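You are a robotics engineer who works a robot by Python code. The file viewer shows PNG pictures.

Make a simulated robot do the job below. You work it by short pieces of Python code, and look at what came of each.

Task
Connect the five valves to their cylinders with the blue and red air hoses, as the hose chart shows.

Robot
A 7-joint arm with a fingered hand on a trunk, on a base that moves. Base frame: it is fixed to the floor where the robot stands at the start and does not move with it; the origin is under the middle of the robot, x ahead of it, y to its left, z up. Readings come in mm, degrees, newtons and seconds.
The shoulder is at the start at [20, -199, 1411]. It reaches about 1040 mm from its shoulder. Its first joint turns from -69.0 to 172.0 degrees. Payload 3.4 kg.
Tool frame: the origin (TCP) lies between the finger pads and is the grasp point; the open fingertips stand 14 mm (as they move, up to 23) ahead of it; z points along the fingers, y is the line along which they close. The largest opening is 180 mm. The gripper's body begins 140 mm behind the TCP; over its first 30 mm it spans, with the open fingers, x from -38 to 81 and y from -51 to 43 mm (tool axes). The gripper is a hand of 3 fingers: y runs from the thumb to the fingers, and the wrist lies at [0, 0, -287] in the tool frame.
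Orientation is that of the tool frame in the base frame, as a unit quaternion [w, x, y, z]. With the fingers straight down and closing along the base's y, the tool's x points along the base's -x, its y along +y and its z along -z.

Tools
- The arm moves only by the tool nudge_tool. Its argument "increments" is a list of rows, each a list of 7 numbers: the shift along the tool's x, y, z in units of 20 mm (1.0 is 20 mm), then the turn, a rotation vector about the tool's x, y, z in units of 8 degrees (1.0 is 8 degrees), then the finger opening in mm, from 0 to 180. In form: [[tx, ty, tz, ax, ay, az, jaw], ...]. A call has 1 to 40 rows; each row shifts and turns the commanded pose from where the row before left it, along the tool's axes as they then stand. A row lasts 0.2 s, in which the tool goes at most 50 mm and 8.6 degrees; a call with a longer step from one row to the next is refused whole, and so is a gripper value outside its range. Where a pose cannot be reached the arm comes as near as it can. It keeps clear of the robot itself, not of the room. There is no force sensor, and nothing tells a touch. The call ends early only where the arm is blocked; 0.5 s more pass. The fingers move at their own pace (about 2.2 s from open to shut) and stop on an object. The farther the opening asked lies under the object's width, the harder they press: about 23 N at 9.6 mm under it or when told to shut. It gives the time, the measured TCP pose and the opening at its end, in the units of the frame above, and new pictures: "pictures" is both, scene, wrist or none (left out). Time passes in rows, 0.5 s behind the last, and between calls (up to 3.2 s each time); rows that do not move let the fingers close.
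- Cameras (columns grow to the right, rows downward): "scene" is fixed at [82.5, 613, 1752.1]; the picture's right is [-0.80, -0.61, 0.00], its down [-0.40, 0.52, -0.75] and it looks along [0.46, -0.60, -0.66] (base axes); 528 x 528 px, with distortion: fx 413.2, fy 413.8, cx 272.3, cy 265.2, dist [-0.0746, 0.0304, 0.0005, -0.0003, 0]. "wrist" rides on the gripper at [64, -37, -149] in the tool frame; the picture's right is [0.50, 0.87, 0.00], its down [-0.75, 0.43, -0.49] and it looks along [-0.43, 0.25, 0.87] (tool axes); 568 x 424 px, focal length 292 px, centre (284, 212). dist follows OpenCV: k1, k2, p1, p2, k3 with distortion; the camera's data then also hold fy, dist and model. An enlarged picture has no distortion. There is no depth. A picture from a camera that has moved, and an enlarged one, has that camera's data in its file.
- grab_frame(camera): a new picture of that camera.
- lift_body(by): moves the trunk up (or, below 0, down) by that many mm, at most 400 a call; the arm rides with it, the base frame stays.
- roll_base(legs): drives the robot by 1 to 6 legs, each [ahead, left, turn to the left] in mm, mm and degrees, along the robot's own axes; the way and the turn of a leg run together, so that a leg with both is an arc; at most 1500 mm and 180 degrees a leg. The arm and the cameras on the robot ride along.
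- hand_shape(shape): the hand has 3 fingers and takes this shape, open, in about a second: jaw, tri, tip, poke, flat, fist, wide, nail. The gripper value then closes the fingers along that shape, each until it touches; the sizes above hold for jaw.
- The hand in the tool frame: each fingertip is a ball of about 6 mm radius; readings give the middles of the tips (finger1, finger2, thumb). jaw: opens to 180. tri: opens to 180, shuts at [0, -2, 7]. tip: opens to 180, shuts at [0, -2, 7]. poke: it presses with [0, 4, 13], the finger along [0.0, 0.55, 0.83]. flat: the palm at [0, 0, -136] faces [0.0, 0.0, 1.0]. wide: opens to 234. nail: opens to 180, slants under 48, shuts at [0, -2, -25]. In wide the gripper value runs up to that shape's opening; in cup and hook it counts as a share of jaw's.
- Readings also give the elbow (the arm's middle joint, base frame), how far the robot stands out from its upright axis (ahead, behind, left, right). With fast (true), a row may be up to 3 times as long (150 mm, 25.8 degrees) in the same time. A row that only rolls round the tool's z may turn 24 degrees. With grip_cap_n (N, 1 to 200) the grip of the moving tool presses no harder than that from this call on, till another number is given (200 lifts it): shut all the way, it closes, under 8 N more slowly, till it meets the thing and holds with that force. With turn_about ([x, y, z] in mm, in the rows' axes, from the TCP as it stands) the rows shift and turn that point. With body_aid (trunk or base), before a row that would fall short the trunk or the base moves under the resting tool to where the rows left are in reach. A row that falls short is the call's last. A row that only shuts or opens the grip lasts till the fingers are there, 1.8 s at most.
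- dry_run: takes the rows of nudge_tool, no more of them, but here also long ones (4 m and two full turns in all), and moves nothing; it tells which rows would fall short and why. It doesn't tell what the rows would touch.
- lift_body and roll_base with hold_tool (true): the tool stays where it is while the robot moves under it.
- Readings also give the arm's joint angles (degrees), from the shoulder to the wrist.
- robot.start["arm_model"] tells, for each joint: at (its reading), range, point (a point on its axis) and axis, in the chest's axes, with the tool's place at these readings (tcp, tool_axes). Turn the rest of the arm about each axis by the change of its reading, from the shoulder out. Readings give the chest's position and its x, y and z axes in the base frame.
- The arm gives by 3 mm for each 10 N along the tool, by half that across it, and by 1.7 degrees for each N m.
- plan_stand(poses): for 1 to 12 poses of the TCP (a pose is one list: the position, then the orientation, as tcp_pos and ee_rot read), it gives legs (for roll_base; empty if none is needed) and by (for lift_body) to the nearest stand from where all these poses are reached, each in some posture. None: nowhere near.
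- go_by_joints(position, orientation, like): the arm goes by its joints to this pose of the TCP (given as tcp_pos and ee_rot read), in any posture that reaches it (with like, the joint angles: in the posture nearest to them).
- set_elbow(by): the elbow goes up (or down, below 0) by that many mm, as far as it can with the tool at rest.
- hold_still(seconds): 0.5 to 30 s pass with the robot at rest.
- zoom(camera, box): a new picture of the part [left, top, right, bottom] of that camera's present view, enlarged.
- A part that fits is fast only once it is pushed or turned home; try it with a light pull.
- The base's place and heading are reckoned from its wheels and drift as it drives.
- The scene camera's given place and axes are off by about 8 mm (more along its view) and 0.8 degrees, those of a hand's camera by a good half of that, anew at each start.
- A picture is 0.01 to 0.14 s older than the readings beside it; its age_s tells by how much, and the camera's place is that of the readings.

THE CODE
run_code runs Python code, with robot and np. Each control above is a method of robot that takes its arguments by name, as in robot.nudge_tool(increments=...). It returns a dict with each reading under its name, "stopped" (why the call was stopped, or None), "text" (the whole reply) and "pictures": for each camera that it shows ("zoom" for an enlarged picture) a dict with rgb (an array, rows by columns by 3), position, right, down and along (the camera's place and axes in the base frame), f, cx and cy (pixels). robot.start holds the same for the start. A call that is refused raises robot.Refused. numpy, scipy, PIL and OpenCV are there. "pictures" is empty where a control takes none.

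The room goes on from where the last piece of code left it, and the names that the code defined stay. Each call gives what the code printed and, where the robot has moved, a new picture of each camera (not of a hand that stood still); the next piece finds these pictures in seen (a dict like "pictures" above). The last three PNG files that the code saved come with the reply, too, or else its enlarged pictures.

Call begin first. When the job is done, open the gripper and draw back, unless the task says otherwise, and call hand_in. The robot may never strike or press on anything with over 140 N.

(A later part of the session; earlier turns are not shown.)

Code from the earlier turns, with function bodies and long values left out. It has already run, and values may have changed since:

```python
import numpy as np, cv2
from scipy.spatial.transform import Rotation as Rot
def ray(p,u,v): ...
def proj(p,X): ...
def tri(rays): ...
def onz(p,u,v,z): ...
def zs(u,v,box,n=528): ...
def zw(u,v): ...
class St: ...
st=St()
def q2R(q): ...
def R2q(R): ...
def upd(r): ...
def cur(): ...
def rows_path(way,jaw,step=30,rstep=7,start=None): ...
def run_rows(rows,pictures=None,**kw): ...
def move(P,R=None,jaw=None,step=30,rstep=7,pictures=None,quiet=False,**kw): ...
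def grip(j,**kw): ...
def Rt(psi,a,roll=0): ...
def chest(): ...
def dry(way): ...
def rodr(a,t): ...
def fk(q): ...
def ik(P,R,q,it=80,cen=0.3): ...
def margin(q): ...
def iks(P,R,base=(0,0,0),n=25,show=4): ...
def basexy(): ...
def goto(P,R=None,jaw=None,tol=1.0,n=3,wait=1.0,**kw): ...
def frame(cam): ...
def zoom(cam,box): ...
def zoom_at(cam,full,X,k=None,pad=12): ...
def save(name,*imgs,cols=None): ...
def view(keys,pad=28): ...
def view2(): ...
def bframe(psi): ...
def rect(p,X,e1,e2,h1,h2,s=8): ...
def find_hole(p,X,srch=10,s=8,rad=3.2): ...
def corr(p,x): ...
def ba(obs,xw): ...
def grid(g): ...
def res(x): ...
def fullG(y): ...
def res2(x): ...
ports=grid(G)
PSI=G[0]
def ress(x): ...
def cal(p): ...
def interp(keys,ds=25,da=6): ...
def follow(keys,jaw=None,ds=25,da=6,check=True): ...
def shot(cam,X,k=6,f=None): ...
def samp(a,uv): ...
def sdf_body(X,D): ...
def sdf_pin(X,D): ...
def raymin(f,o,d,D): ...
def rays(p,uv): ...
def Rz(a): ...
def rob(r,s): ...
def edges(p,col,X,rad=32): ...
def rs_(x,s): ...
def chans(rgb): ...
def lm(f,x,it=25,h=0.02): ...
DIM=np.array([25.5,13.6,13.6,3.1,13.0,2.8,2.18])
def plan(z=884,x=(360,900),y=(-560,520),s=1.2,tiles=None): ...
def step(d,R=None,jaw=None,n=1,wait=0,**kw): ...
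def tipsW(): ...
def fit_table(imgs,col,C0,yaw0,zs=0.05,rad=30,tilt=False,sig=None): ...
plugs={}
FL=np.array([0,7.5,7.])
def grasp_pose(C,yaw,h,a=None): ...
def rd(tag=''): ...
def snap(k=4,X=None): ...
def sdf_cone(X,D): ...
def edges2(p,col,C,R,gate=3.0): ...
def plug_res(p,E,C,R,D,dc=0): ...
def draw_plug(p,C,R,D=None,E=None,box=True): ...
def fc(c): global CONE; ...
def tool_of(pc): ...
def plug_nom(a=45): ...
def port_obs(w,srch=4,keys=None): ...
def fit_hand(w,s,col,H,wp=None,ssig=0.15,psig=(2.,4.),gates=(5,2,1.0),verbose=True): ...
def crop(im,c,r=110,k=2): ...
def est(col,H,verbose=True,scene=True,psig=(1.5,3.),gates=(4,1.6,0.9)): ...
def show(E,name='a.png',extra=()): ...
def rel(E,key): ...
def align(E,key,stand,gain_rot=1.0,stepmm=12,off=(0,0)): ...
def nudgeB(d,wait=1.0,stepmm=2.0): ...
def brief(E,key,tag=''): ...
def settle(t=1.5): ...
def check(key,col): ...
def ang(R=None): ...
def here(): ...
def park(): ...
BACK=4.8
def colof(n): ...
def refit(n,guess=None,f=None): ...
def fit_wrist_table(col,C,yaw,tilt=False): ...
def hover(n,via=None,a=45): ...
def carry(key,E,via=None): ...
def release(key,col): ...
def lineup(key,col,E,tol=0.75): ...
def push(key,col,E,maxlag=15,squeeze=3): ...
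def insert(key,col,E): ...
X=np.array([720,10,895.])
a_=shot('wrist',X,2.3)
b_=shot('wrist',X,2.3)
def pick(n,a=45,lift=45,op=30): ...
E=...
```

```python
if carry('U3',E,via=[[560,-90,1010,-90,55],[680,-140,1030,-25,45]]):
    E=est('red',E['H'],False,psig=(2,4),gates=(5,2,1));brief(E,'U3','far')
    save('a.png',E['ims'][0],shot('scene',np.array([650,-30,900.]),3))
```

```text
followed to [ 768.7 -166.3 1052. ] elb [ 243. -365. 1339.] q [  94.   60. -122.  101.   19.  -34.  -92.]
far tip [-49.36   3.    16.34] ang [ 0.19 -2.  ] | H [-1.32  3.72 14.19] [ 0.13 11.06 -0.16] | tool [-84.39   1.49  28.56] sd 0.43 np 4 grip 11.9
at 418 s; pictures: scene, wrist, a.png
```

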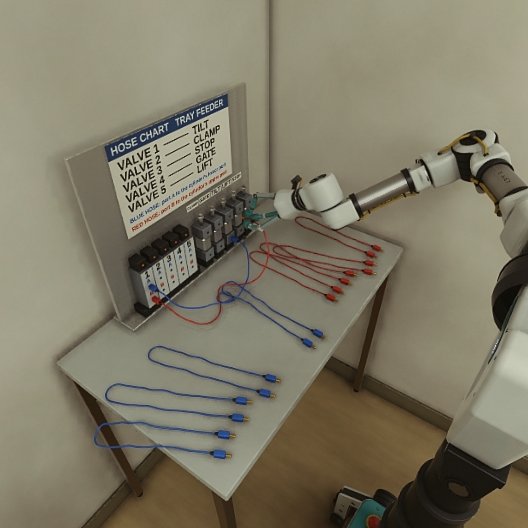

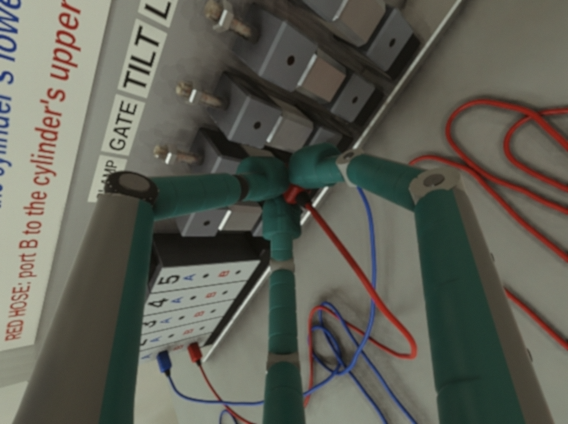

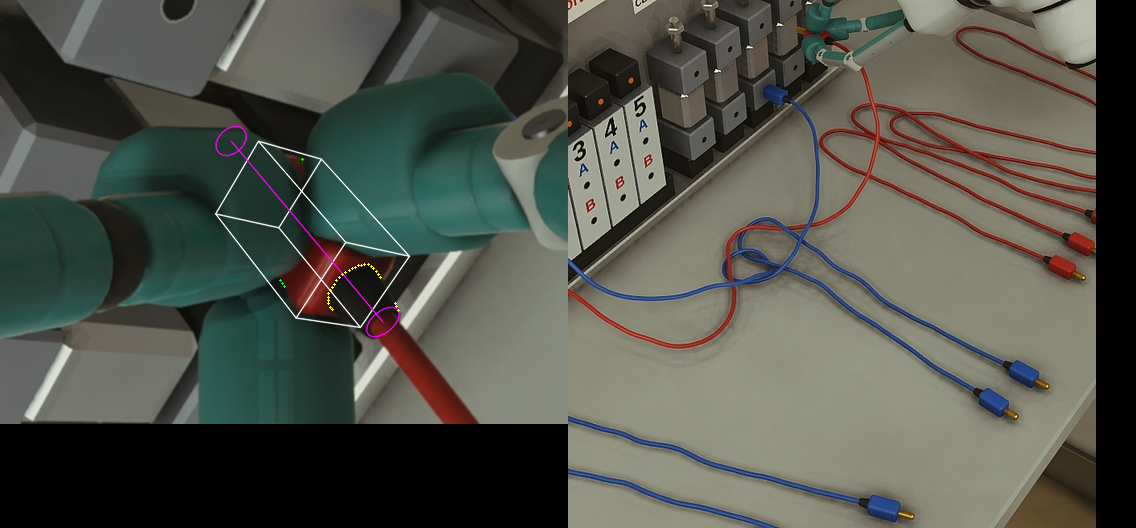

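```python
okk,E=insert('U3','red',E);print(okk)
```

```text
far tip [-49.32   3.21  16.42] ang [ 0.49 -1.91] | H [-1.41  3.68 14.21] [ 0.88 10.96  0.06] | tool [-84.39   1.47  28.59] sd 0.50 np 4 grip 11.9
25mm tip [-25.08   0.1   -2.54] ang [-0.14 -0.24] | H [-1.36  3.62 14.2 ] [ 0.64 11.05 -0.07] | tool [-60.54  -1.15   8.54] sd 0.39 np 3 grip 12.4
7mm tip [-7.97 -1.34  1.05] ang [-0.43 -0.47] | H [-1.38  3.64 14.41] [ 0.39 11.7  -0.29] | tool [-43.68  -2.54  12.3 ] sd 0.38 np 4 grip 12.0
  line [-2.96  0.74 -1.07] [-0.29 -0.87] sd 0.40
  line [-2.82  0.49 -0.63] [-0.08 -0.63] sd 0.39
  line [-2.06 -0.91  0.28] [-0.05  0.31] sd 0.41
  line [-2.71  0.67 -0.13] [-0.34  0.25] sd 0.38
  cmd/tool/tip: enter 4/3.1/2.7, p 8/6.8/6.0, p 12/8.7/7.2, p 16/10.4/8.3, p 19/14.2/12.2, p 22/15.2/12.9, home 23/15.5/13.0, pull 10/12.7/13.0 | grip 11.4
check U3 out by 0.22 +-0.21 [-0.    0.01 -3.11 -0.14  0.4 ] [45, 0, 35]
True
at 448 s; pictures: scene, wrist, a.png
```

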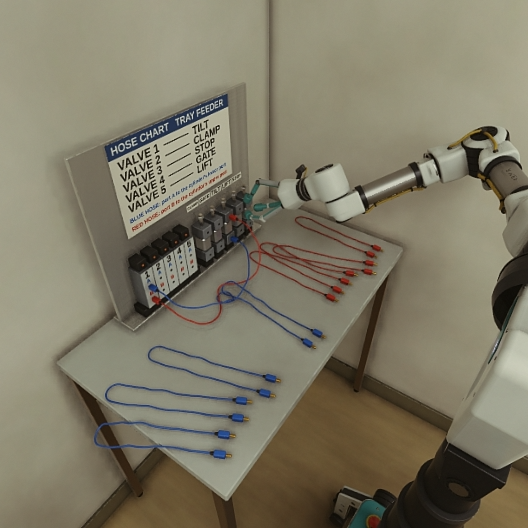

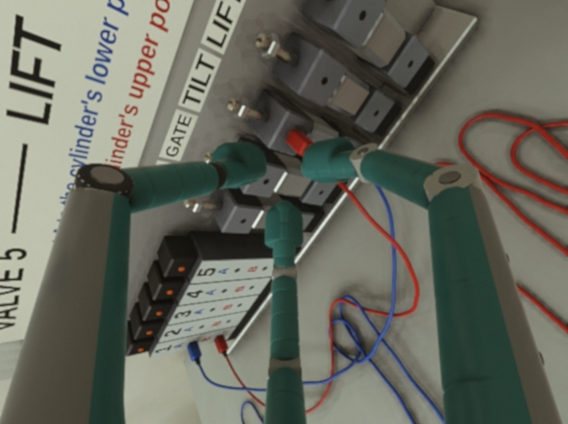

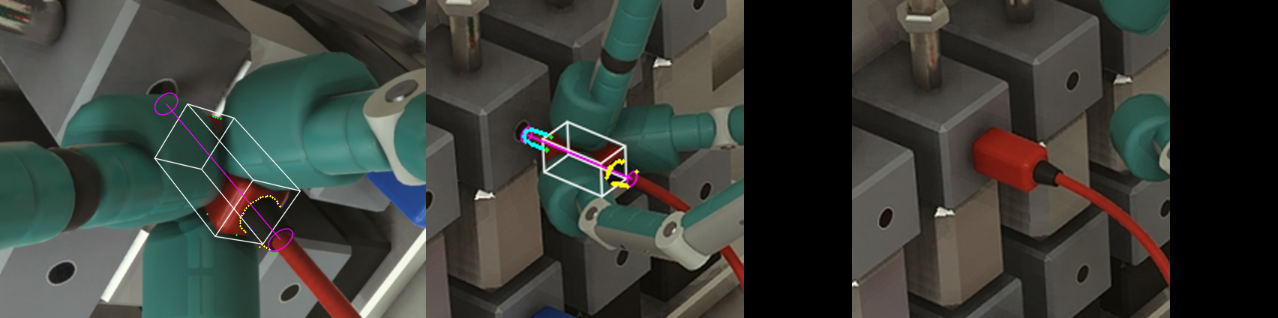

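```python
park()
for n in ('r2R','r2L','b5R','b5L'): refit(n)
if hover('r2R'):
    E=pick('r2R');show(E)
```

```text
followed to [ 716.3   40.4 1222.9] elb [ 310. -288. 1430.] q [ 110.   44. -115.  120.   38.  -64.  -87.]
r2R [ 476.69 -213.54  888.8 ] -180.5 174 249 moved [-0.01  0.04  0.  ]
r2L [ 474.62 -173.6   888.8 ] -179.6 166 197 moved [-2.65 -3.86 -0.  ]
b5R [431.73 -35.5  888.8 ] -178.7 192 192 moved [ 9.06  0.09 -0.  ]
b5L [433.81   8.34 888.8 ] -182.9 188 190 moved [ 1.1  -0.07 -0.  ]
followed to [ 481.8 -215.1  932.1] elb [ 352. -243. 1295.] q [  84.   36. -112.   58.  116. -108.   22.]
 plug [ 476.73 -215.95  888.88] -180.3 131 line [-6.13 -0.83 14.87]
 plug [ 478.14 -214.83  888.69] -180.4 134 line [-3.5   0.58  4.94]
 line [-6.37  0.21  1.39] 93
 held: H [ 0.15  2.39 11.75] [ 0.21  6.27 -0.06] grip 13.0 [ 11.4   3.9   6.3 -10.7   3.6   5.5   0.1  -3.7   2.9]
at 477 s; pictures: scene, wrist, a.png
```

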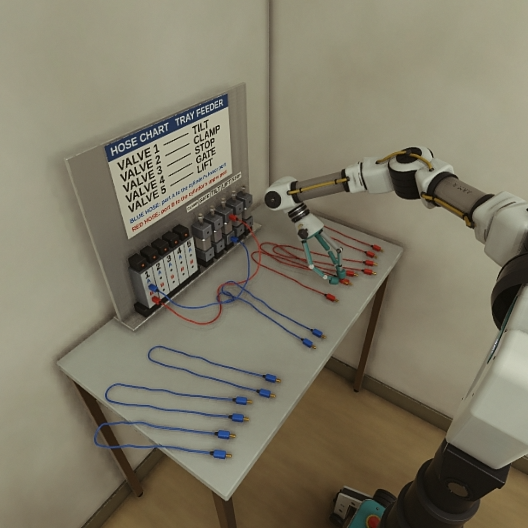

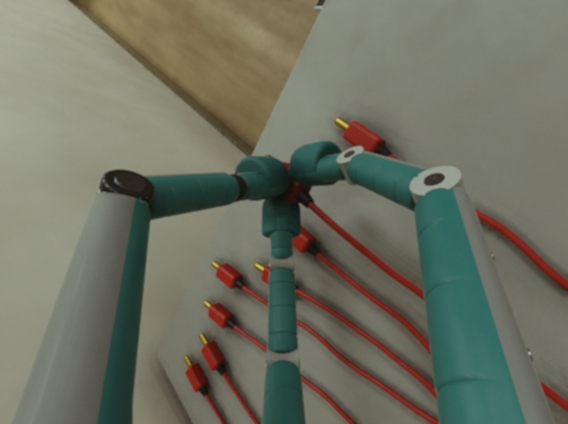

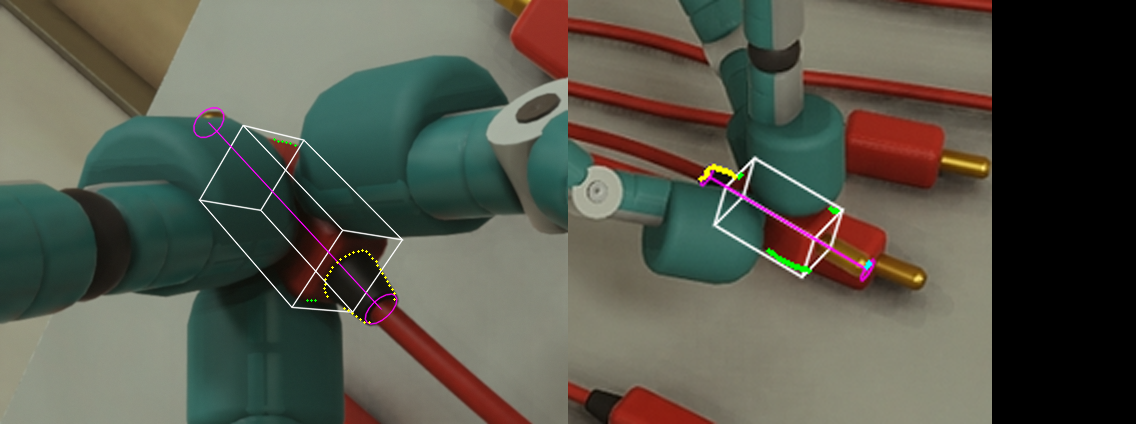

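```python
def carry(key,E,via=None,up=40):
    h=here();T=ports[key];B=Rz(PSI);Pe=T+B@np.array([-75,0,up])
    keys=[h,[h[0]+15,h[1],1000,h[3],50]]
    if via is not None: keys+=via
    else: keys+=[[550,h[1]*0.75+T[1]*0.25-10,1030,-90,55],[660,h[1]*0.2+T[1]*0.8-10,max(1040,T[2]+50),-25,45]]
    keys+=[[*Pe,PSI,36]]
    ok=follow(keys)
    if ok: settle(1.2)
    return ok
if carry('B2',E):
    E=est('red',E['H'],False,psig=(2,4),gates=(5,2,1));brief(E,'B2','far')
    save('a.png',E['ims'][0],shot('scene',np.array([700,20,900.]),2.5))
```

```text
followed to [759.3 135.8 985.4] elb [ 384. -171. 1321.] q [  90.   23. -127.   96.   17.  -57.  -67.]
far tip [-39.85   0.34  32.38] ang [0.88 3.45] | H [-0.4   2.24 13.18] [-0.03  5.69  0.37] | tool [-74.92  -0.54  40.36] sd 0.35 np 4 grip 13.5
at 487 s; pictures: scene, wrist, a.png
```

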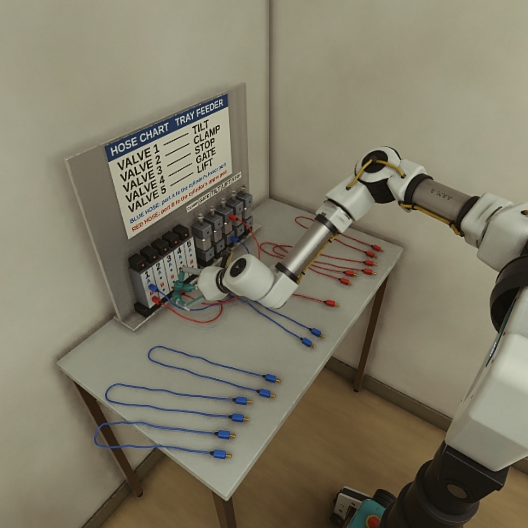

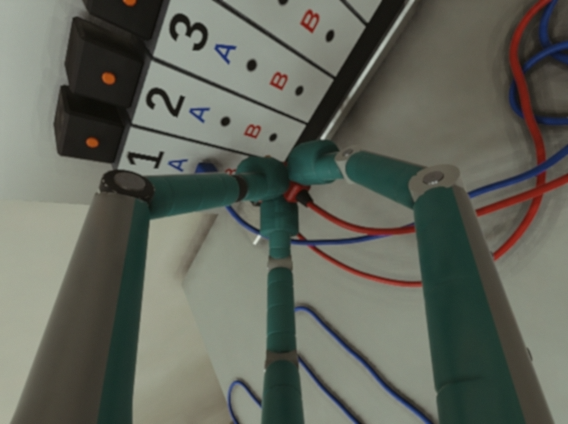

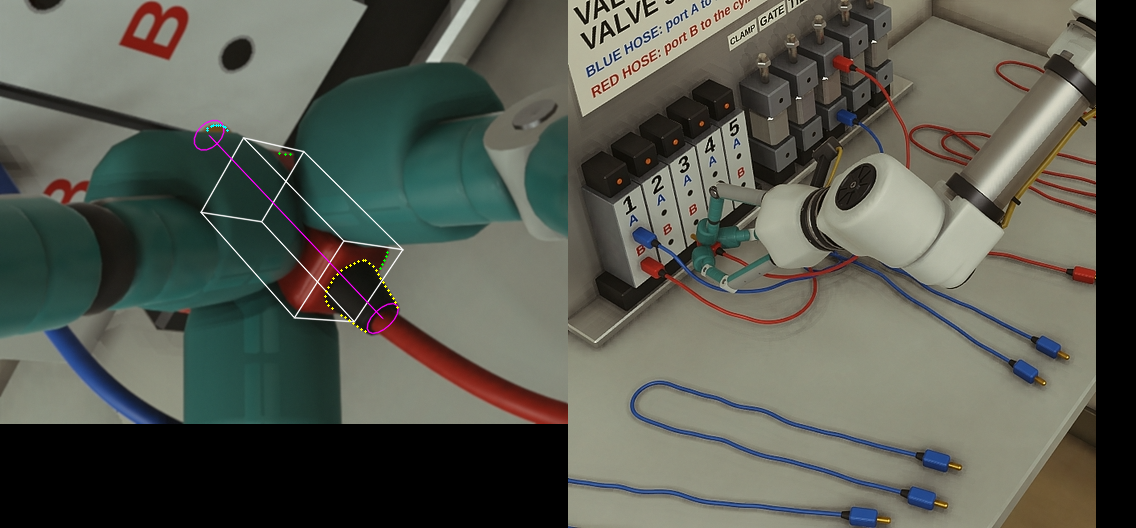

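```python
okk,E=insert('B2','red',E);print(okk)
```

```text
far tip [-39.84   0.32  32.25] ang [0.79 3.34] | H [-0.43  2.28 13.28] [-0.16  5.81  0.28] | tool [-74.96  -0.56  40.39] sd 0.35 np 4 grip 13.5
25mm tip [-24.16   1.18   1.03] ang [-0.04 -0.27] | H [-0.46  2.22 13.79] [0.02 6.29 0.46] | tool [-59.23   0.81  11.55] sd 0.37 np 4 grip 12.0
7mm tip [-7.54 -0.81 -4.1 ] ang [ 0.41 -3.92] | H [-0.15  2.54 14.91] [-0.54  9.93  0.92] | tool [-43.22  -1.07   9.02] sd 0.45 np 3 grip 6.1
  line [-3.62  1.87 -1.66] [ 0.86 -2.27] sd 0.42
  line [-2.6   0.96  0.04] [ 0.45 -2.09] sd 0.41
  line [-2.66  0.82  0.17] [ 0.27 -1.9 ] sd 0.40
  line [-2.47 -0.72 -0.22] [ 0.41 -1.94] sd 0.41
  NOT SEATED [ 6.77 -1.53 -3.54] [-1.59 -2.39] ['enter 4/3.8/3.3', 'p 8/6.9/6.3', 'p 12/11.5/8.8', 'p 16/14.4/9.1', 'p 19/16.6/8.6', 'p 22/18.4/7.3', 'p 24/19.5/6.8']
False
at 530 s; pictures: scene, wrist, a.png
```

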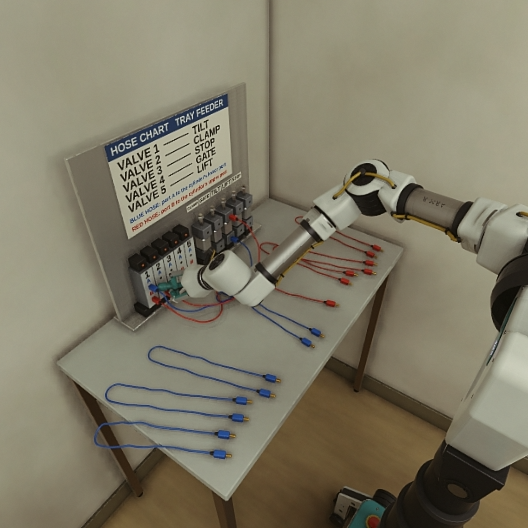

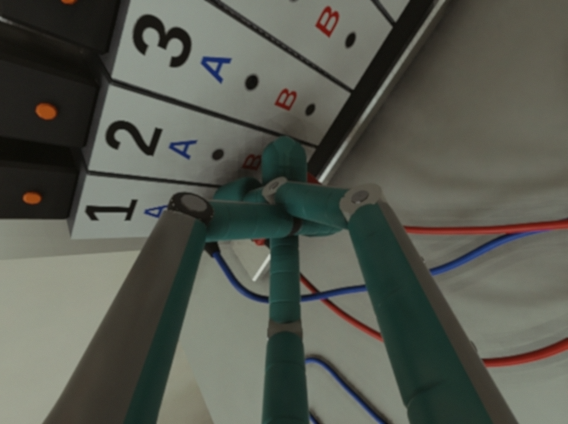

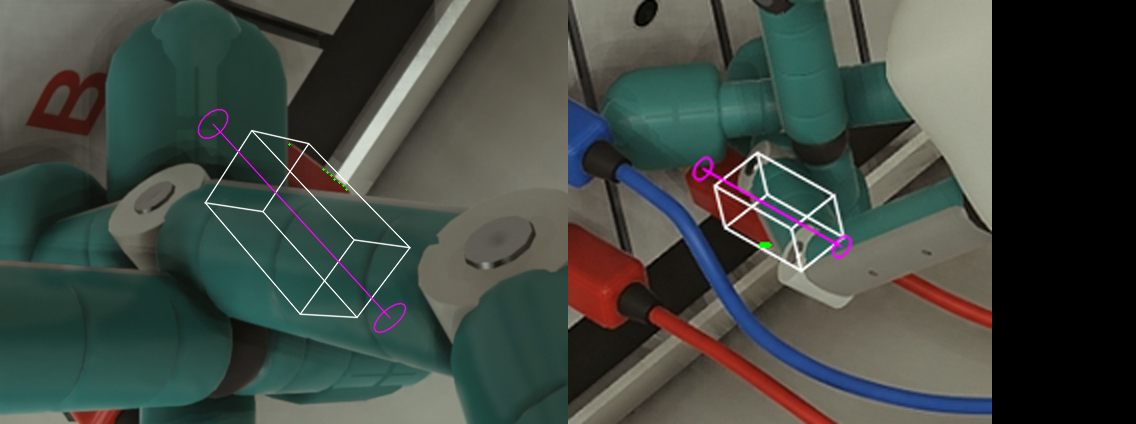

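```python
print(st.r['text']);print((tipsW()-ports['B2'])@Rz(PSI))
save('a.png',st.pre['ims'][0],crop(st.pre['raw'][1]['rgb'],proj(st.pre['raw'][1],st.pre['C']),132,2),shot('scene',ports['B2']-[30,0,0],6))
```

```text
clock: 528.6
tcp_pos: [808.4, 138.7, 959.4]
ee_rot: [-0.313, 0.654, -0.622, 0.297]
grip_width: 0.0
shape: jaw
fingertips: [[-24.0, -23.9, -10.9], [21.5, -12.2, -5.2], [-0.1, 31.7, -8.6]]
joint angles: [86.4, 18.6, -124.2, 82.9, 24.0, -49.3, -73.1]
elbow: [394.2, -142.3, 1300.4]
trunk travel left (down, up): [-449.0, 93.0]
robot x, y, heading: [1.6, 155.9, 0.5]
stands out: [825.0, 278.0, 271.0, 387.0]
chest position: [6.2, 153.4, 1341.7]
chest axes: [[0.9999, 0.0062, -0.0083], [-0.0062, 1.0, 0.0028], [0.0084, -0.0027, 1.0]]
[[-19.44  22.85  39.46]
 [-22.75 -22.61  26.73]
 [-52.77  -0.73  -5.28]]
at 534 s; pictures: a.png
```

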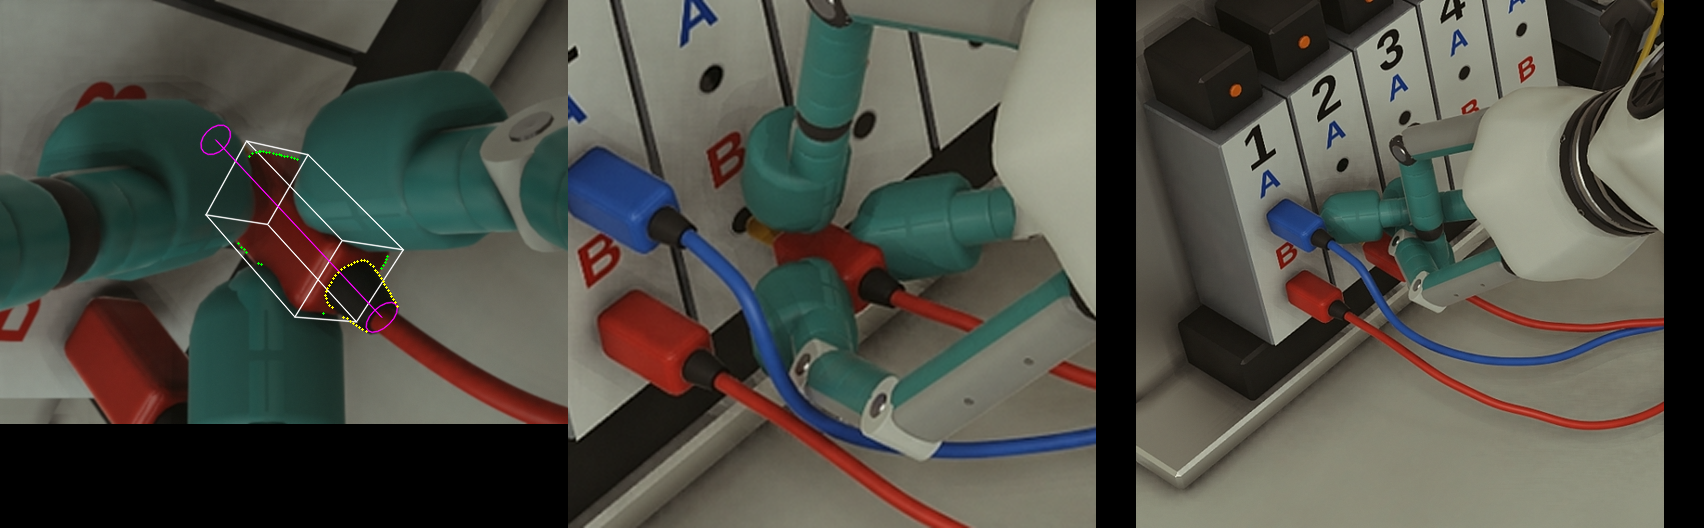

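```python
nudgeB([-6,-2,22],stepmm=5);rd()
a_=shot('scene',ports['B2']-[30,0,0],6)
nudgeB([-15,0,12],stepmm=5)
grip(30);settle(1);rd()
nudgeB([-35,0,30],stepmm=15)
c_=check('B2','red')
save('a.png',a_,shot('scene',ports['B2']-[30,0,0],6),shot('wrist',ports['B2']-[15,0,0],4))
```

```text
tcp [802.4 136.7 980.8] grip 0.0 tips [ -6.5 -15.1   1.4   1.7  -4.5   5.3   0.3  16.5  -0.5]
 tcp [786.7 136.  993.9] grip 29.5 tips [ 18.7  11.9   7.1 -18.7  10.8   6.4   0.8 -20.7   7.1]
check B2 out by 8.45 +-0.49 [  0.12  -0.07 -13.74  -0.09  -0.06] [38, 14, 0]
at 546 s; pictures: scene, wrist, a.png
```

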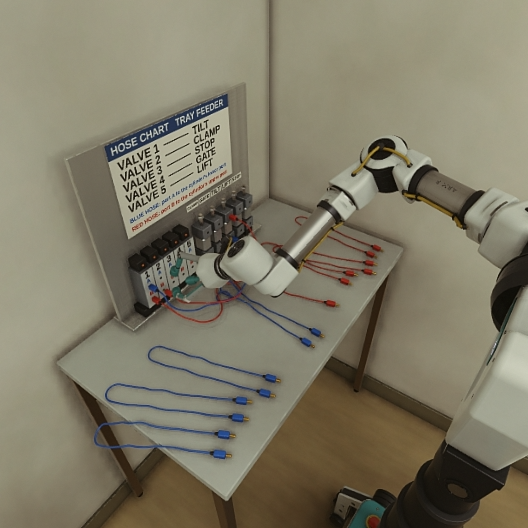

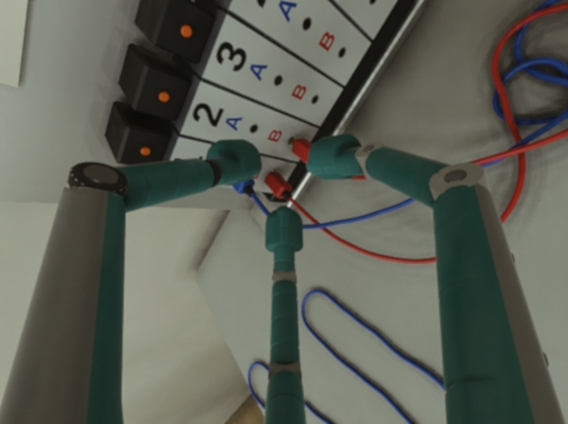

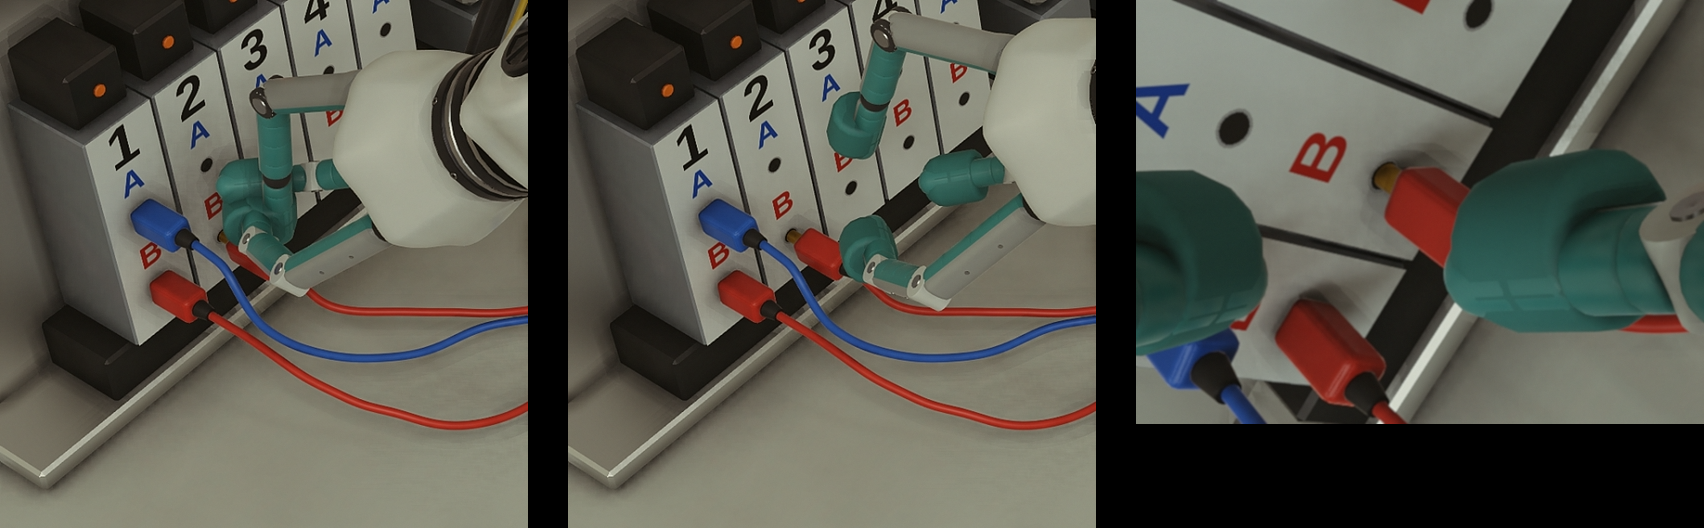

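```python
def fit_port(key,col,out0):
    B=Rz(PSI);fw=frame('wrist');w=shot('wrist',ports[key]-B[:,0]*18,4,f=fw);wp=shot('wrist',ports[key]+[0,-10,25],2,f=fw);s=shot('scene',ports[key]-B[:,0]*18,6)
    po=port_obs(wp)
    def un(x):
        Rp=B@Rot.from_rotvec(np.radians(x[3:6])).as_matrix();M=ports[key]+B@np.r_[0,x[1:3]]
        return M-Rp[:,0]*(DIM[0]/2+x[0]),Rp,corr(w,x[6:12])
    def f(x,sc):
        C,Rp,wc=un(x);c=corr(wp,x[6:12]);out=[rob(plug_res(wc,Ew,C,Rp,DIM),sc)/0.4,rob(plug_res(s,Es,C,Rp,DIM),sc)/0.6]
        if po:
            X=np.array([ports[k] for k,_ in po]);d=(X-c['position'])@c['along'];out.append(rob(((np.atleast_2d(proj(c,X))-np.array([u for _,u in po]))*d[:,None]/c['f']).ravel(),0.2)/0.06)
        return np.concatenate(out+[x[1:3]/0.4,x[3:6]/15,x[6:9]/0.7,x[9:12]/0.08])
    x=np.zeros(12);x[0]=out0
    for g in (5,2.5,1):
        C,Rp,wc=un(x);Ew=edges2(wc,col,C,Rp,g);Es=edges2(s,col,C,Rp,g);x,r,A=lm(lambda x:f(x,g/4),x,it=10)
    C,Rp,wc=un(x);P,R=tool_of(wc);print('in port',key,'out %.2f'%x[0],x[1:3],'rot',x[3:6],len(po))
    return dict(C=C,Rp=Rp,P=P,R=R,out=x[0],x=x,ims=[draw_plug(wc,C,Rp,E=Ew),draw_plug(s,C,Rp,E=Es)],raw=(w,s,wp))
def line_pose(Fp,back,dz,a,extra=0):
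    R=Rt(PSI,a);F=Fp['C']-Fp['Rp'][:,0]*back+np.array([0,0,dz]);return F-R@FL-R[:,2]*extra,R
Fp=fit_port('B2','red',8.4)
P,R=line_pose(Fp,5.5,-3,40,28);run_rows(rows_path([(P,R)],28,step=10,rstep=3,start=(Fp['P'],Fp['R'])));st.jaw=28;settle(1)
Fp=fit_port('B2','red',Fp['out'])
P,R=line_pose(Fp,5.5,-3,40,0);run_rows(rows_path([(P,R)],28,step=5,rstep=3,start=(Fp['P'],Fp['R'])));settle(1)
Fp=fit_port('B2','red',Fp['out']);print('line',Fp['Rp'].T@(Fp['P']+Fp['R']@FL-Fp['C']));rd();show(Fp)
```

```text
in port B2 out 7.40 [-0.24 -0.3 ] rot [-12.79  -6.21   2.23] 4
in port B2 out 7.34 [-0.24 -0.29] rot [-12.77  -6.44   2.4 ] 2
in port B2 out 7.38 [-0.22 -0.2 ] rot [-12.46  -6.48   2.34] 2
line [-7.86  0.43 -3.25]
 tcp [805.5 136.6 948.9] grip 27.4 tips [ 17.5  10.3   7.9 -16.1   9.8   7.6  -0.1 -20.4   7.3]
at 551 s; pictures: scene, wrist, a.png
```

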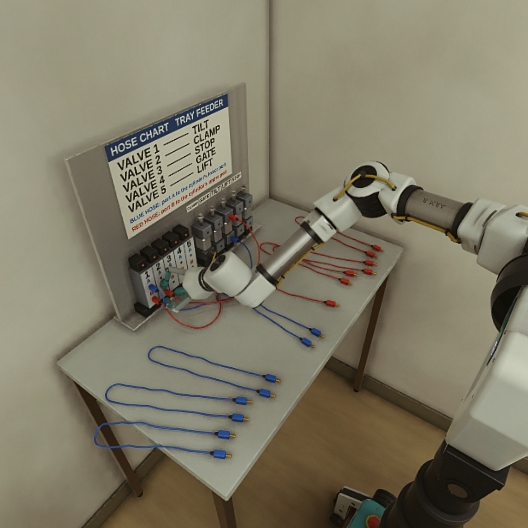

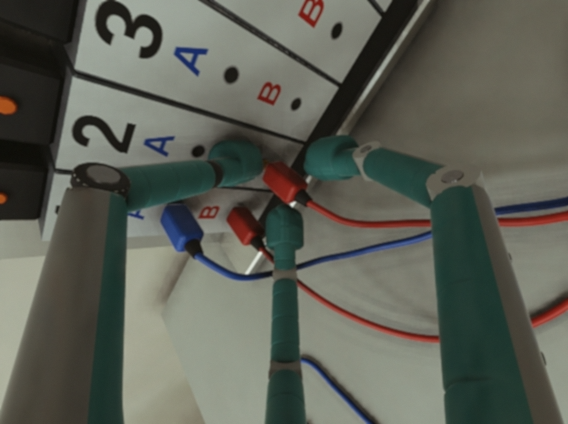

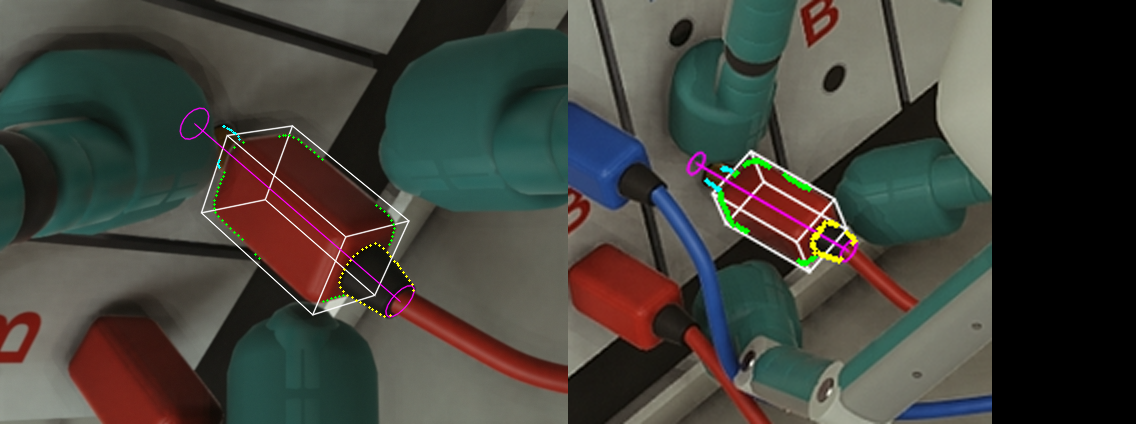

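```python
nudgeB([2.3,0,0.8])
for j in (20,16,12,7): grip(j);settle(0.5);rd(j)
fw=frame('wrist');fw['cam']='wrist';Pt,Rt_=tool_of(cal(fw))
H=(Rt_.T@(Fp['C']-Pt),Rt_.T@Fp['Rp'])
E=est('red',H,False,psig=(2,6));brief(E,'B2');show(E)
```

```text
20 tcp [809.1 137.3 950. ] grip 19.4 tips [ 14.9   8.6   7.2 -15.3   9.2   7.9   0.7 -15.5   8. ]
16 tcp [808.6 136.5 949.8] grip 16.2 tips [ 12.1   6.    7.2 -12.    5.7   7.5   0.1 -11.8   5.6]
12 tcp [808.8 136.5 949.6] grip 15.6 tips [ 12.1   6.    7.2 -10.7   5.    7.2  -0.1 -11.3   6. ]
7 tcp [809.5 136.9 951.6] grip 15.2 tips [ 10.4   3.7   5.4 -11.    3.5   6.1  -0.1 -11.4   6.2]
 tip [ 5.42 -0.11  0.56] ang [1.72 4.5 ] | H [-1.26  2.25  8.03] [-9.52  0.65  1.64] | tool [-24.98  -2.18   5.39] sd 0.70 np 3 grip 15.2
at 559 s; pictures: scene, wrist, a.png
```

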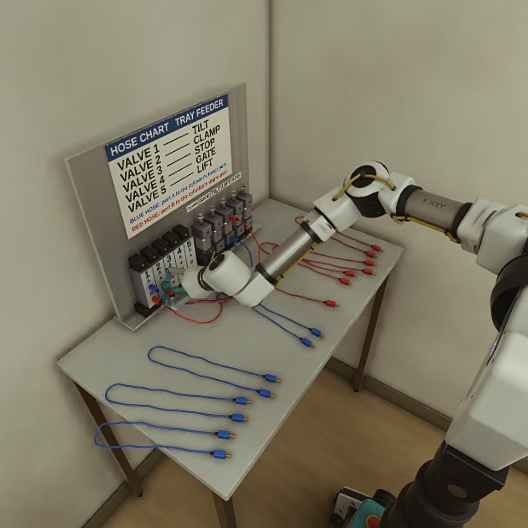

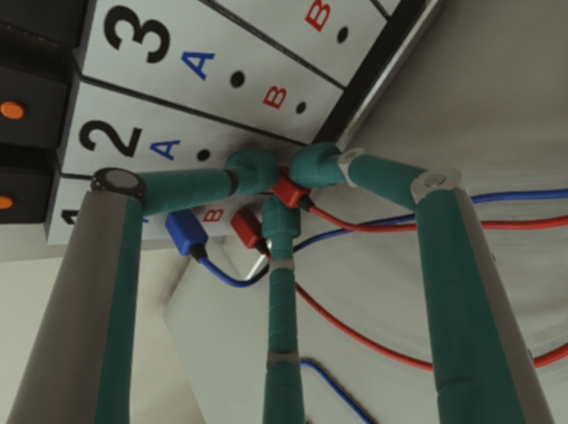

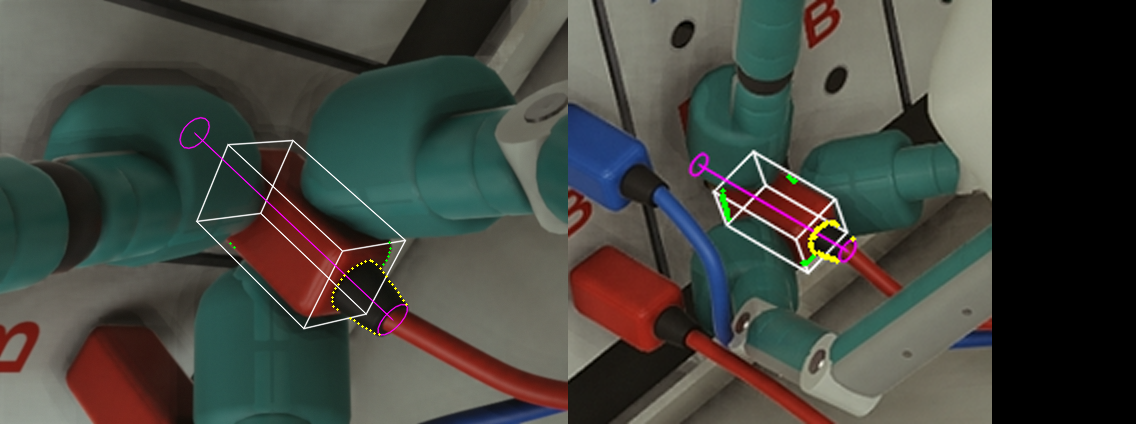

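```python
d,a=rel(E,'B2');align(E,'B2',-d[0],gain_rot=0.8,stepmm=1.5);settle(0.7)
E=est('red',E['H'],False);brief(E,'B2')
for i in range(8):
    nudgeB([3 if i<4 else 2,0,0],wait=0.5,stepmm=1.5);E=est('red',E['H'],False);d,a=brief(E,'B2','p%d'%i);print('    ',np.array(st.r['fingertips']).ravel())
    if d[0]>12.3 or st.r['grip_width']<9: break
show(E)
```

```text
tip [ 5.43 -0.03  0.15] ang [-0.47  2.39] | H [-1.37  2.69  8.23] [-8.73 -0.78  0.45] | tool [-24.46  -1.13   6.68] sd 0.68 np 3 grip 15.1
p0 tip [ 5.72 -0.07  0.2 ] ang [-1.16  3.29] | H [-1.27  3.75  7.78] [-8.36 -1.62 -0.36] | tool [-23.09  -0.79   6.79] sd 0.92 np 3 grip 15.1
     [ 10.7   4.6   6.1 -10.7   4.8   6.9  -0.3  -8.6   4.9]
p1 tip [ 6.13 -0.01  0.3 ] ang [-0.92  3.58] | H [-1.22  4.35  7.4 ] [-8.13 -1.91 -0.13] | tool [-21.98  -0.81   6.93] sd 0.87 np 3 grip 15.0
     [ 10.7   4.6   6.1 -10.7   4.8   6.9  -0.6  -8.5   4.6]
p2 tip [6.74 0.16 0.19] ang [-0.71  3.33] | H [-1.3   5.3   7.21] [-8.13 -1.86  0.11] | tool [-20.56  -0.83   7.5 ] sd 0.70 np 3 grip 15.2
     [ 10.7   4.6   6.1 -11.5   6.3   7.2   0.   -6.7   4. ]
p3 tip [6.98 0.2  0.1 ] ang [-0.68  3.95] | H [-1.03  6.55  6.9 ] [-8.5  -2.41  0.04] | tool [-19.23  -0.56   7.82] sd 0.76 np 3 grip 15.3
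     [ 10.7   4.6   6.1 -10.2   6.4   7.5  -0.4  -5.6   4.1]
p4 tip [ 7.06 -0.03  0.38] ang [-0.77  4.31] | H [-0.7   7.68  6.21] [-8.57 -2.88 -0.14] | tool [-17.83  -0.43   8.3 ] sd 0.80 np 3 grip 15.0
     [  9.7   4.2   6.  -10.2   6.4   7.5   0.7  -5.3   2.4]
p5 tip [7.15 0.24 0.63] ang [-0.15  4.78] | H [-0.52  9.78  5.07] [-8.58 -3.34  0.48] | tool [-15.46  -0.29   9.06] sd 0.96 np 3 grip 15.3
     [ 9.7  4.2  6.  -9.7  8.1  7.1 -0.1 -2.9  1.7]
p6 tip [7.26 0.29 0.59] ang [0.1  4.74] | H [-0.37 10.63  4.77] [-8.63 -3.4   0.68] | tool [-14.53  -0.22   9.45] sd 0.97 np 3 grip 14.5
     [ 9.8  2.8  5.5 -9.7  8.1  7.1  0.6 -2.4  1.8]
p7 tip [ 7.65 -0.07  0.99] ang [0.86 4.73] | H [ 0.68 11.97  4.54] [-9.39 -3.43  1.72] | tool [-13.04   0.13  10.67] sd 1.18 np 3 grip 13.6
     [11.3  2.   5.6 -8.5  9.8  7.3 -0.2 -0.5  2. ]
at 570 s; pictures: scene, wrist, a.png
```

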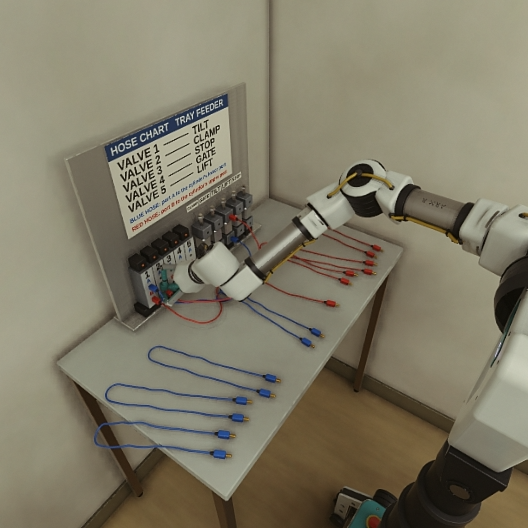

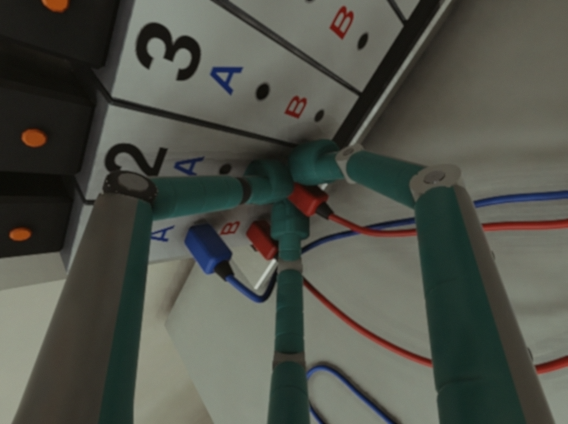

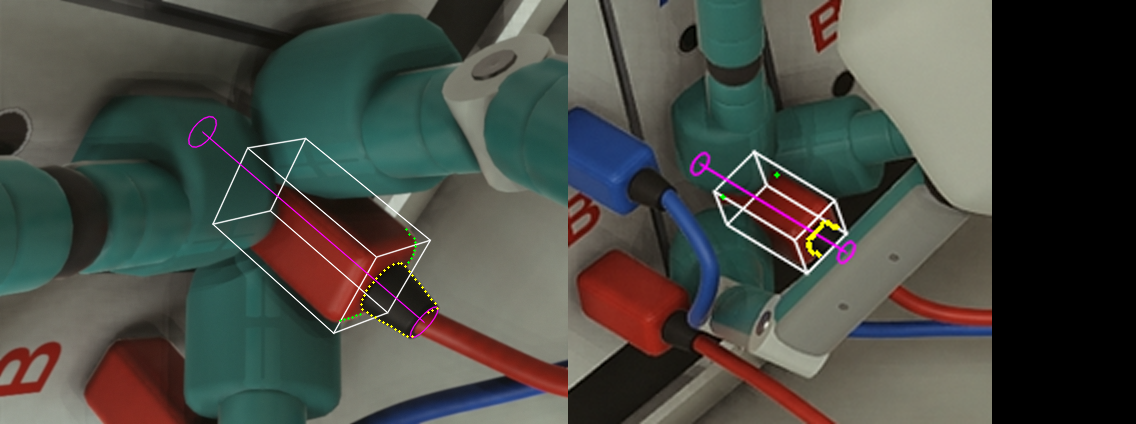

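```python
nudgeB([-7,0,0],wait=0.5);grip(20);nudgeB([-4,0,0],wait=0.5);grip(28);rd()
nudgeB([-14,0,4],stepmm=4)
Fp=fit_port('B2','red',5.5)
P,R=line_pose(Fp,8,-3.0,28,0);run_rows(rows_path([(P,R)],28,step=4,rstep=2,start=(Fp['P'],Fp['R'])));settle(1)
Fp=fit_port('B2','red',Fp['out']);print('line',Fp['Rp'].T@(Fp['P']+Fp['R']@FL-Fp['C']));rd();show(Fp)
```

```text
tcp [810.8 139.4 948.1] grip 27.4 tips [ 17.7   9.4   6.7 -17.4  11.    7.1   0.2 -17.7   7.2]
in port B2 out 4.96 [-0.1  -0.18] rot [-12.41  -3.15   0.44] 2
in port B2 out 5.12 [ 0.04 -0.12] rot [-11.66  -2.99   0.64] 2
line [-7.96  1.2  -1.99]
 tcp [805.6 139.5 952.5] grip 28.1 tips [ 17.7   9.4   6.7 -18.4  10.2   6.9   0.  -20.8   7.4]
at 582 s; pictures: scene, wrist, a.png
```

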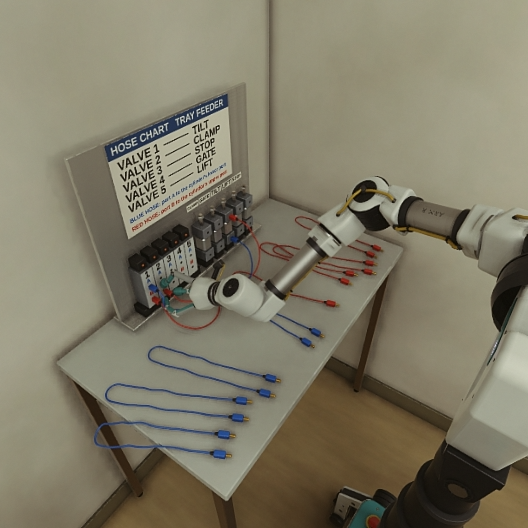

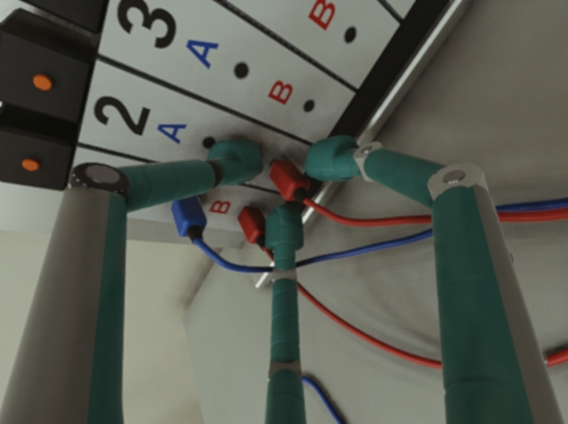

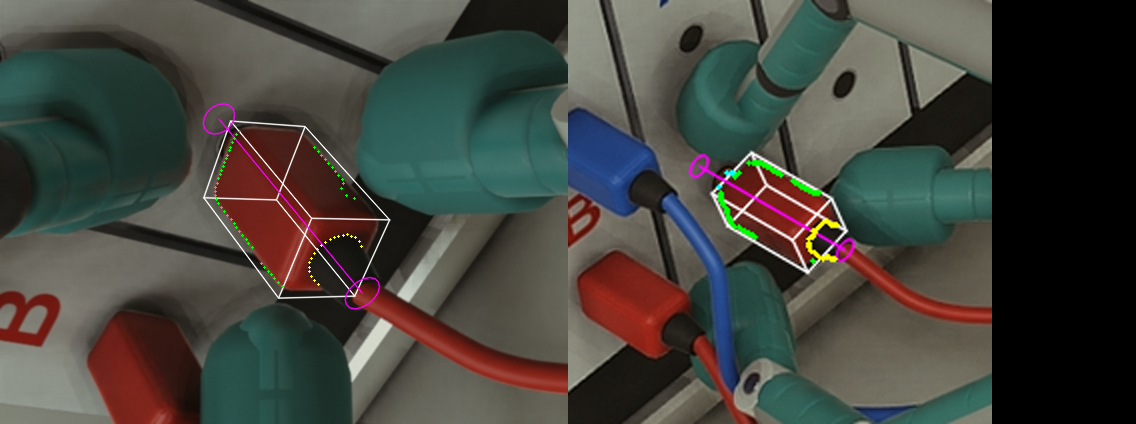

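```python
nudgeB([0,-0.8,-0.7])
for j in (20,16,12,7,3): 
    grip(j);settle(0.5);rd(j)
    if j<=7 and st.r['grip_width']<9: break
fw=frame('wrist');fw['cam']='wrist';Pt,Rt_=tool_of(cal(fw))
H=(Rt_.T@(Fp['C']-Pt),Rt_.T@Fp['Rp'])
E=est('red',H,False,psig=(2,6));brief(E,'B2');print((E['P']+np.array(st.r['fingertips'])@E['R'].T-E['C'])@E['Rp']);show(E)
```

```text
20 tcp [808.  138.4 950.3] grip 18.4 tips [ 14.2   7.8   8.4 -15.1   9.    7.8   0.1 -16.6   8.4]
16 tcp [805.6 138.6 950.7] grip 15.0 tips [ 12.9   6.7   7.8 -13.3   7.4   7.2   0.3 -14.5   6.3]
12 tcp [807.2 137.9 950.4] grip 15.0 tips [ 12.    5.6   7.1 -11.8   4.7   6.8  -0.1 -10.9   6.5]
7 tcp [807.6 137.8 950.6] grip 14.7 tips [11.3  4.   5.6 -9.7  5.6  6.4  0.6 -9.2  5. ]
3 tcp [807.5 137.9 950.6] grip 14.3 tips [11.3  4.   5.6 -9.7  5.6  6.4  0.  -7.7  5.2]
 tip [7.71 0.29 0.11] ang [0.3  0.29] | H [-0.49  0.2  10.12] [-9.61 16.87  1.58] | tool [-26.89  -0.36   4.87] sd 1.41 np 3 grip 14.3
[[ -5.81 -11.39  -3.2 ]
 [ -5.8    9.61  -1.42]
 [ -0.63  -2.04   9.07]]
at 590 s; pictures: scene, wrist, a.png
```

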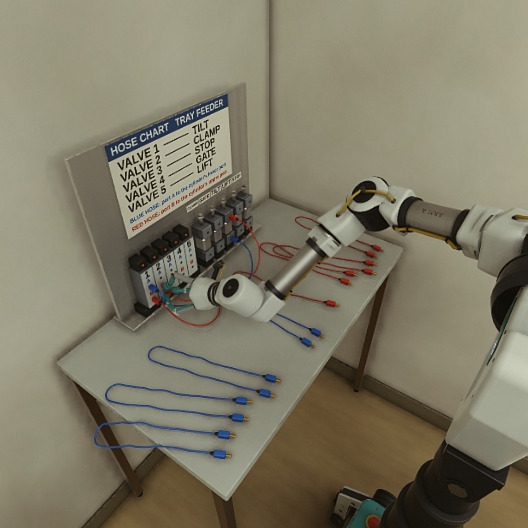

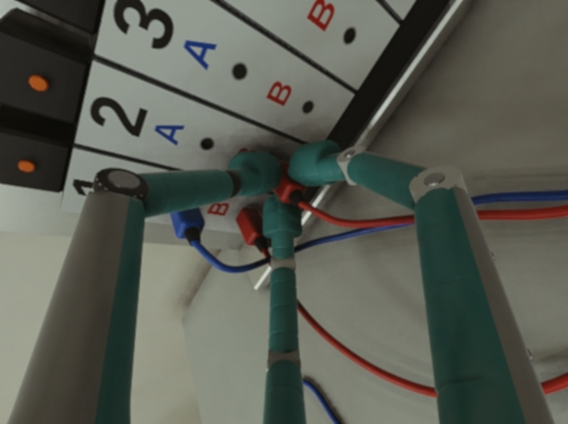

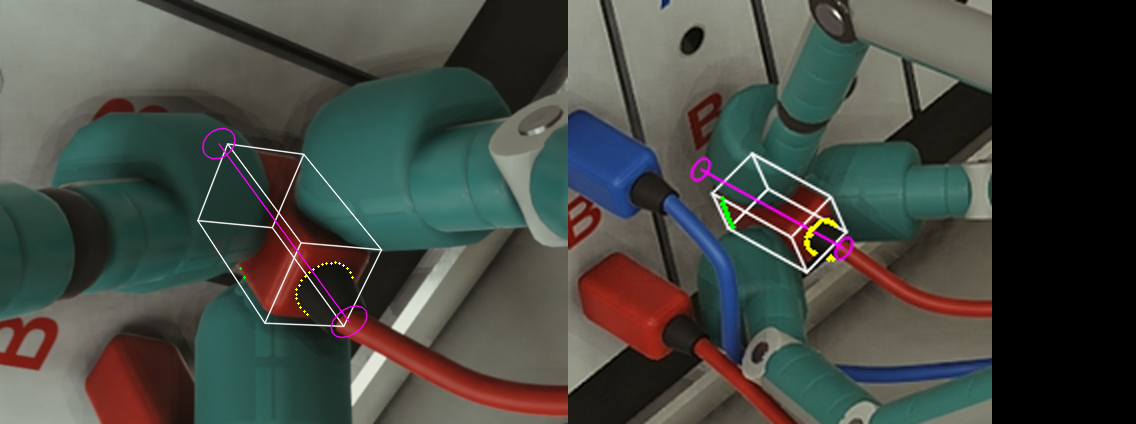

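```python
def finish(key,col,E,maxlag=15):
    d,a=rel(E,key);cmd=d[0];tool0=(Rz(PSI).T@(E['P']-ports[key]))[0]-d[0];log=[]
    def go(dx,tag):
        nonlocal E,cmd
        nudgeB([dx,0,0],wait=0.5,stepmm=1.5);cmd+=dx;E=est(col,E['H'],False);d,a=rel(E,key);t=(Rz(PSI).T@(E['P']-ports[key]))[0]-tool0
        log.append('%s %.0f/%.1f/%.1f g%.0f'%(tag,cmd,t,d[0],st.r['grip_width']));return d,a,t
    t=d[0]
    while d[0]<12.3 and cmd-d[0]<maxlag and t-d[0]<8 and st.r['grip_width']>8.5: d,a,t=go(4 if cmd<15 else 2.5,'p')
    if d[0]<12.3:
        print('  NOT SEATED',d,a,log);go(-max(0,cmd-t-1),'ease');return False,E
    d,a,t=go(1.5,'home')
    neutral=min(cmd,max(13.0,t-2.3))
    d,a,t=go(neutral-3.0-cmd,'pull')
    print('  cmd/tool/tip:',', '.join(log));nudgeB([3.0,0,0],wait=0.5)
    return d[0]>12.0,E
okk,E=finish('B2','red',E);print(okk)
if okk: c_=release('B2','red');save('a.png',shot('wrist',ports['B2'],3),c_)
else: show(E)
```

```text
NOT SEATED [11.95  9.37  1.03] [0.95 6.16] ['p 12/8.5/7.7 g15', 'p 16/9.7/7.8 g16', 'p 18/10.9/8.1 g16', 'p 21/15.7/12.0 g0']
False
at 597 s; pictures: scene, wrist, a.png
```

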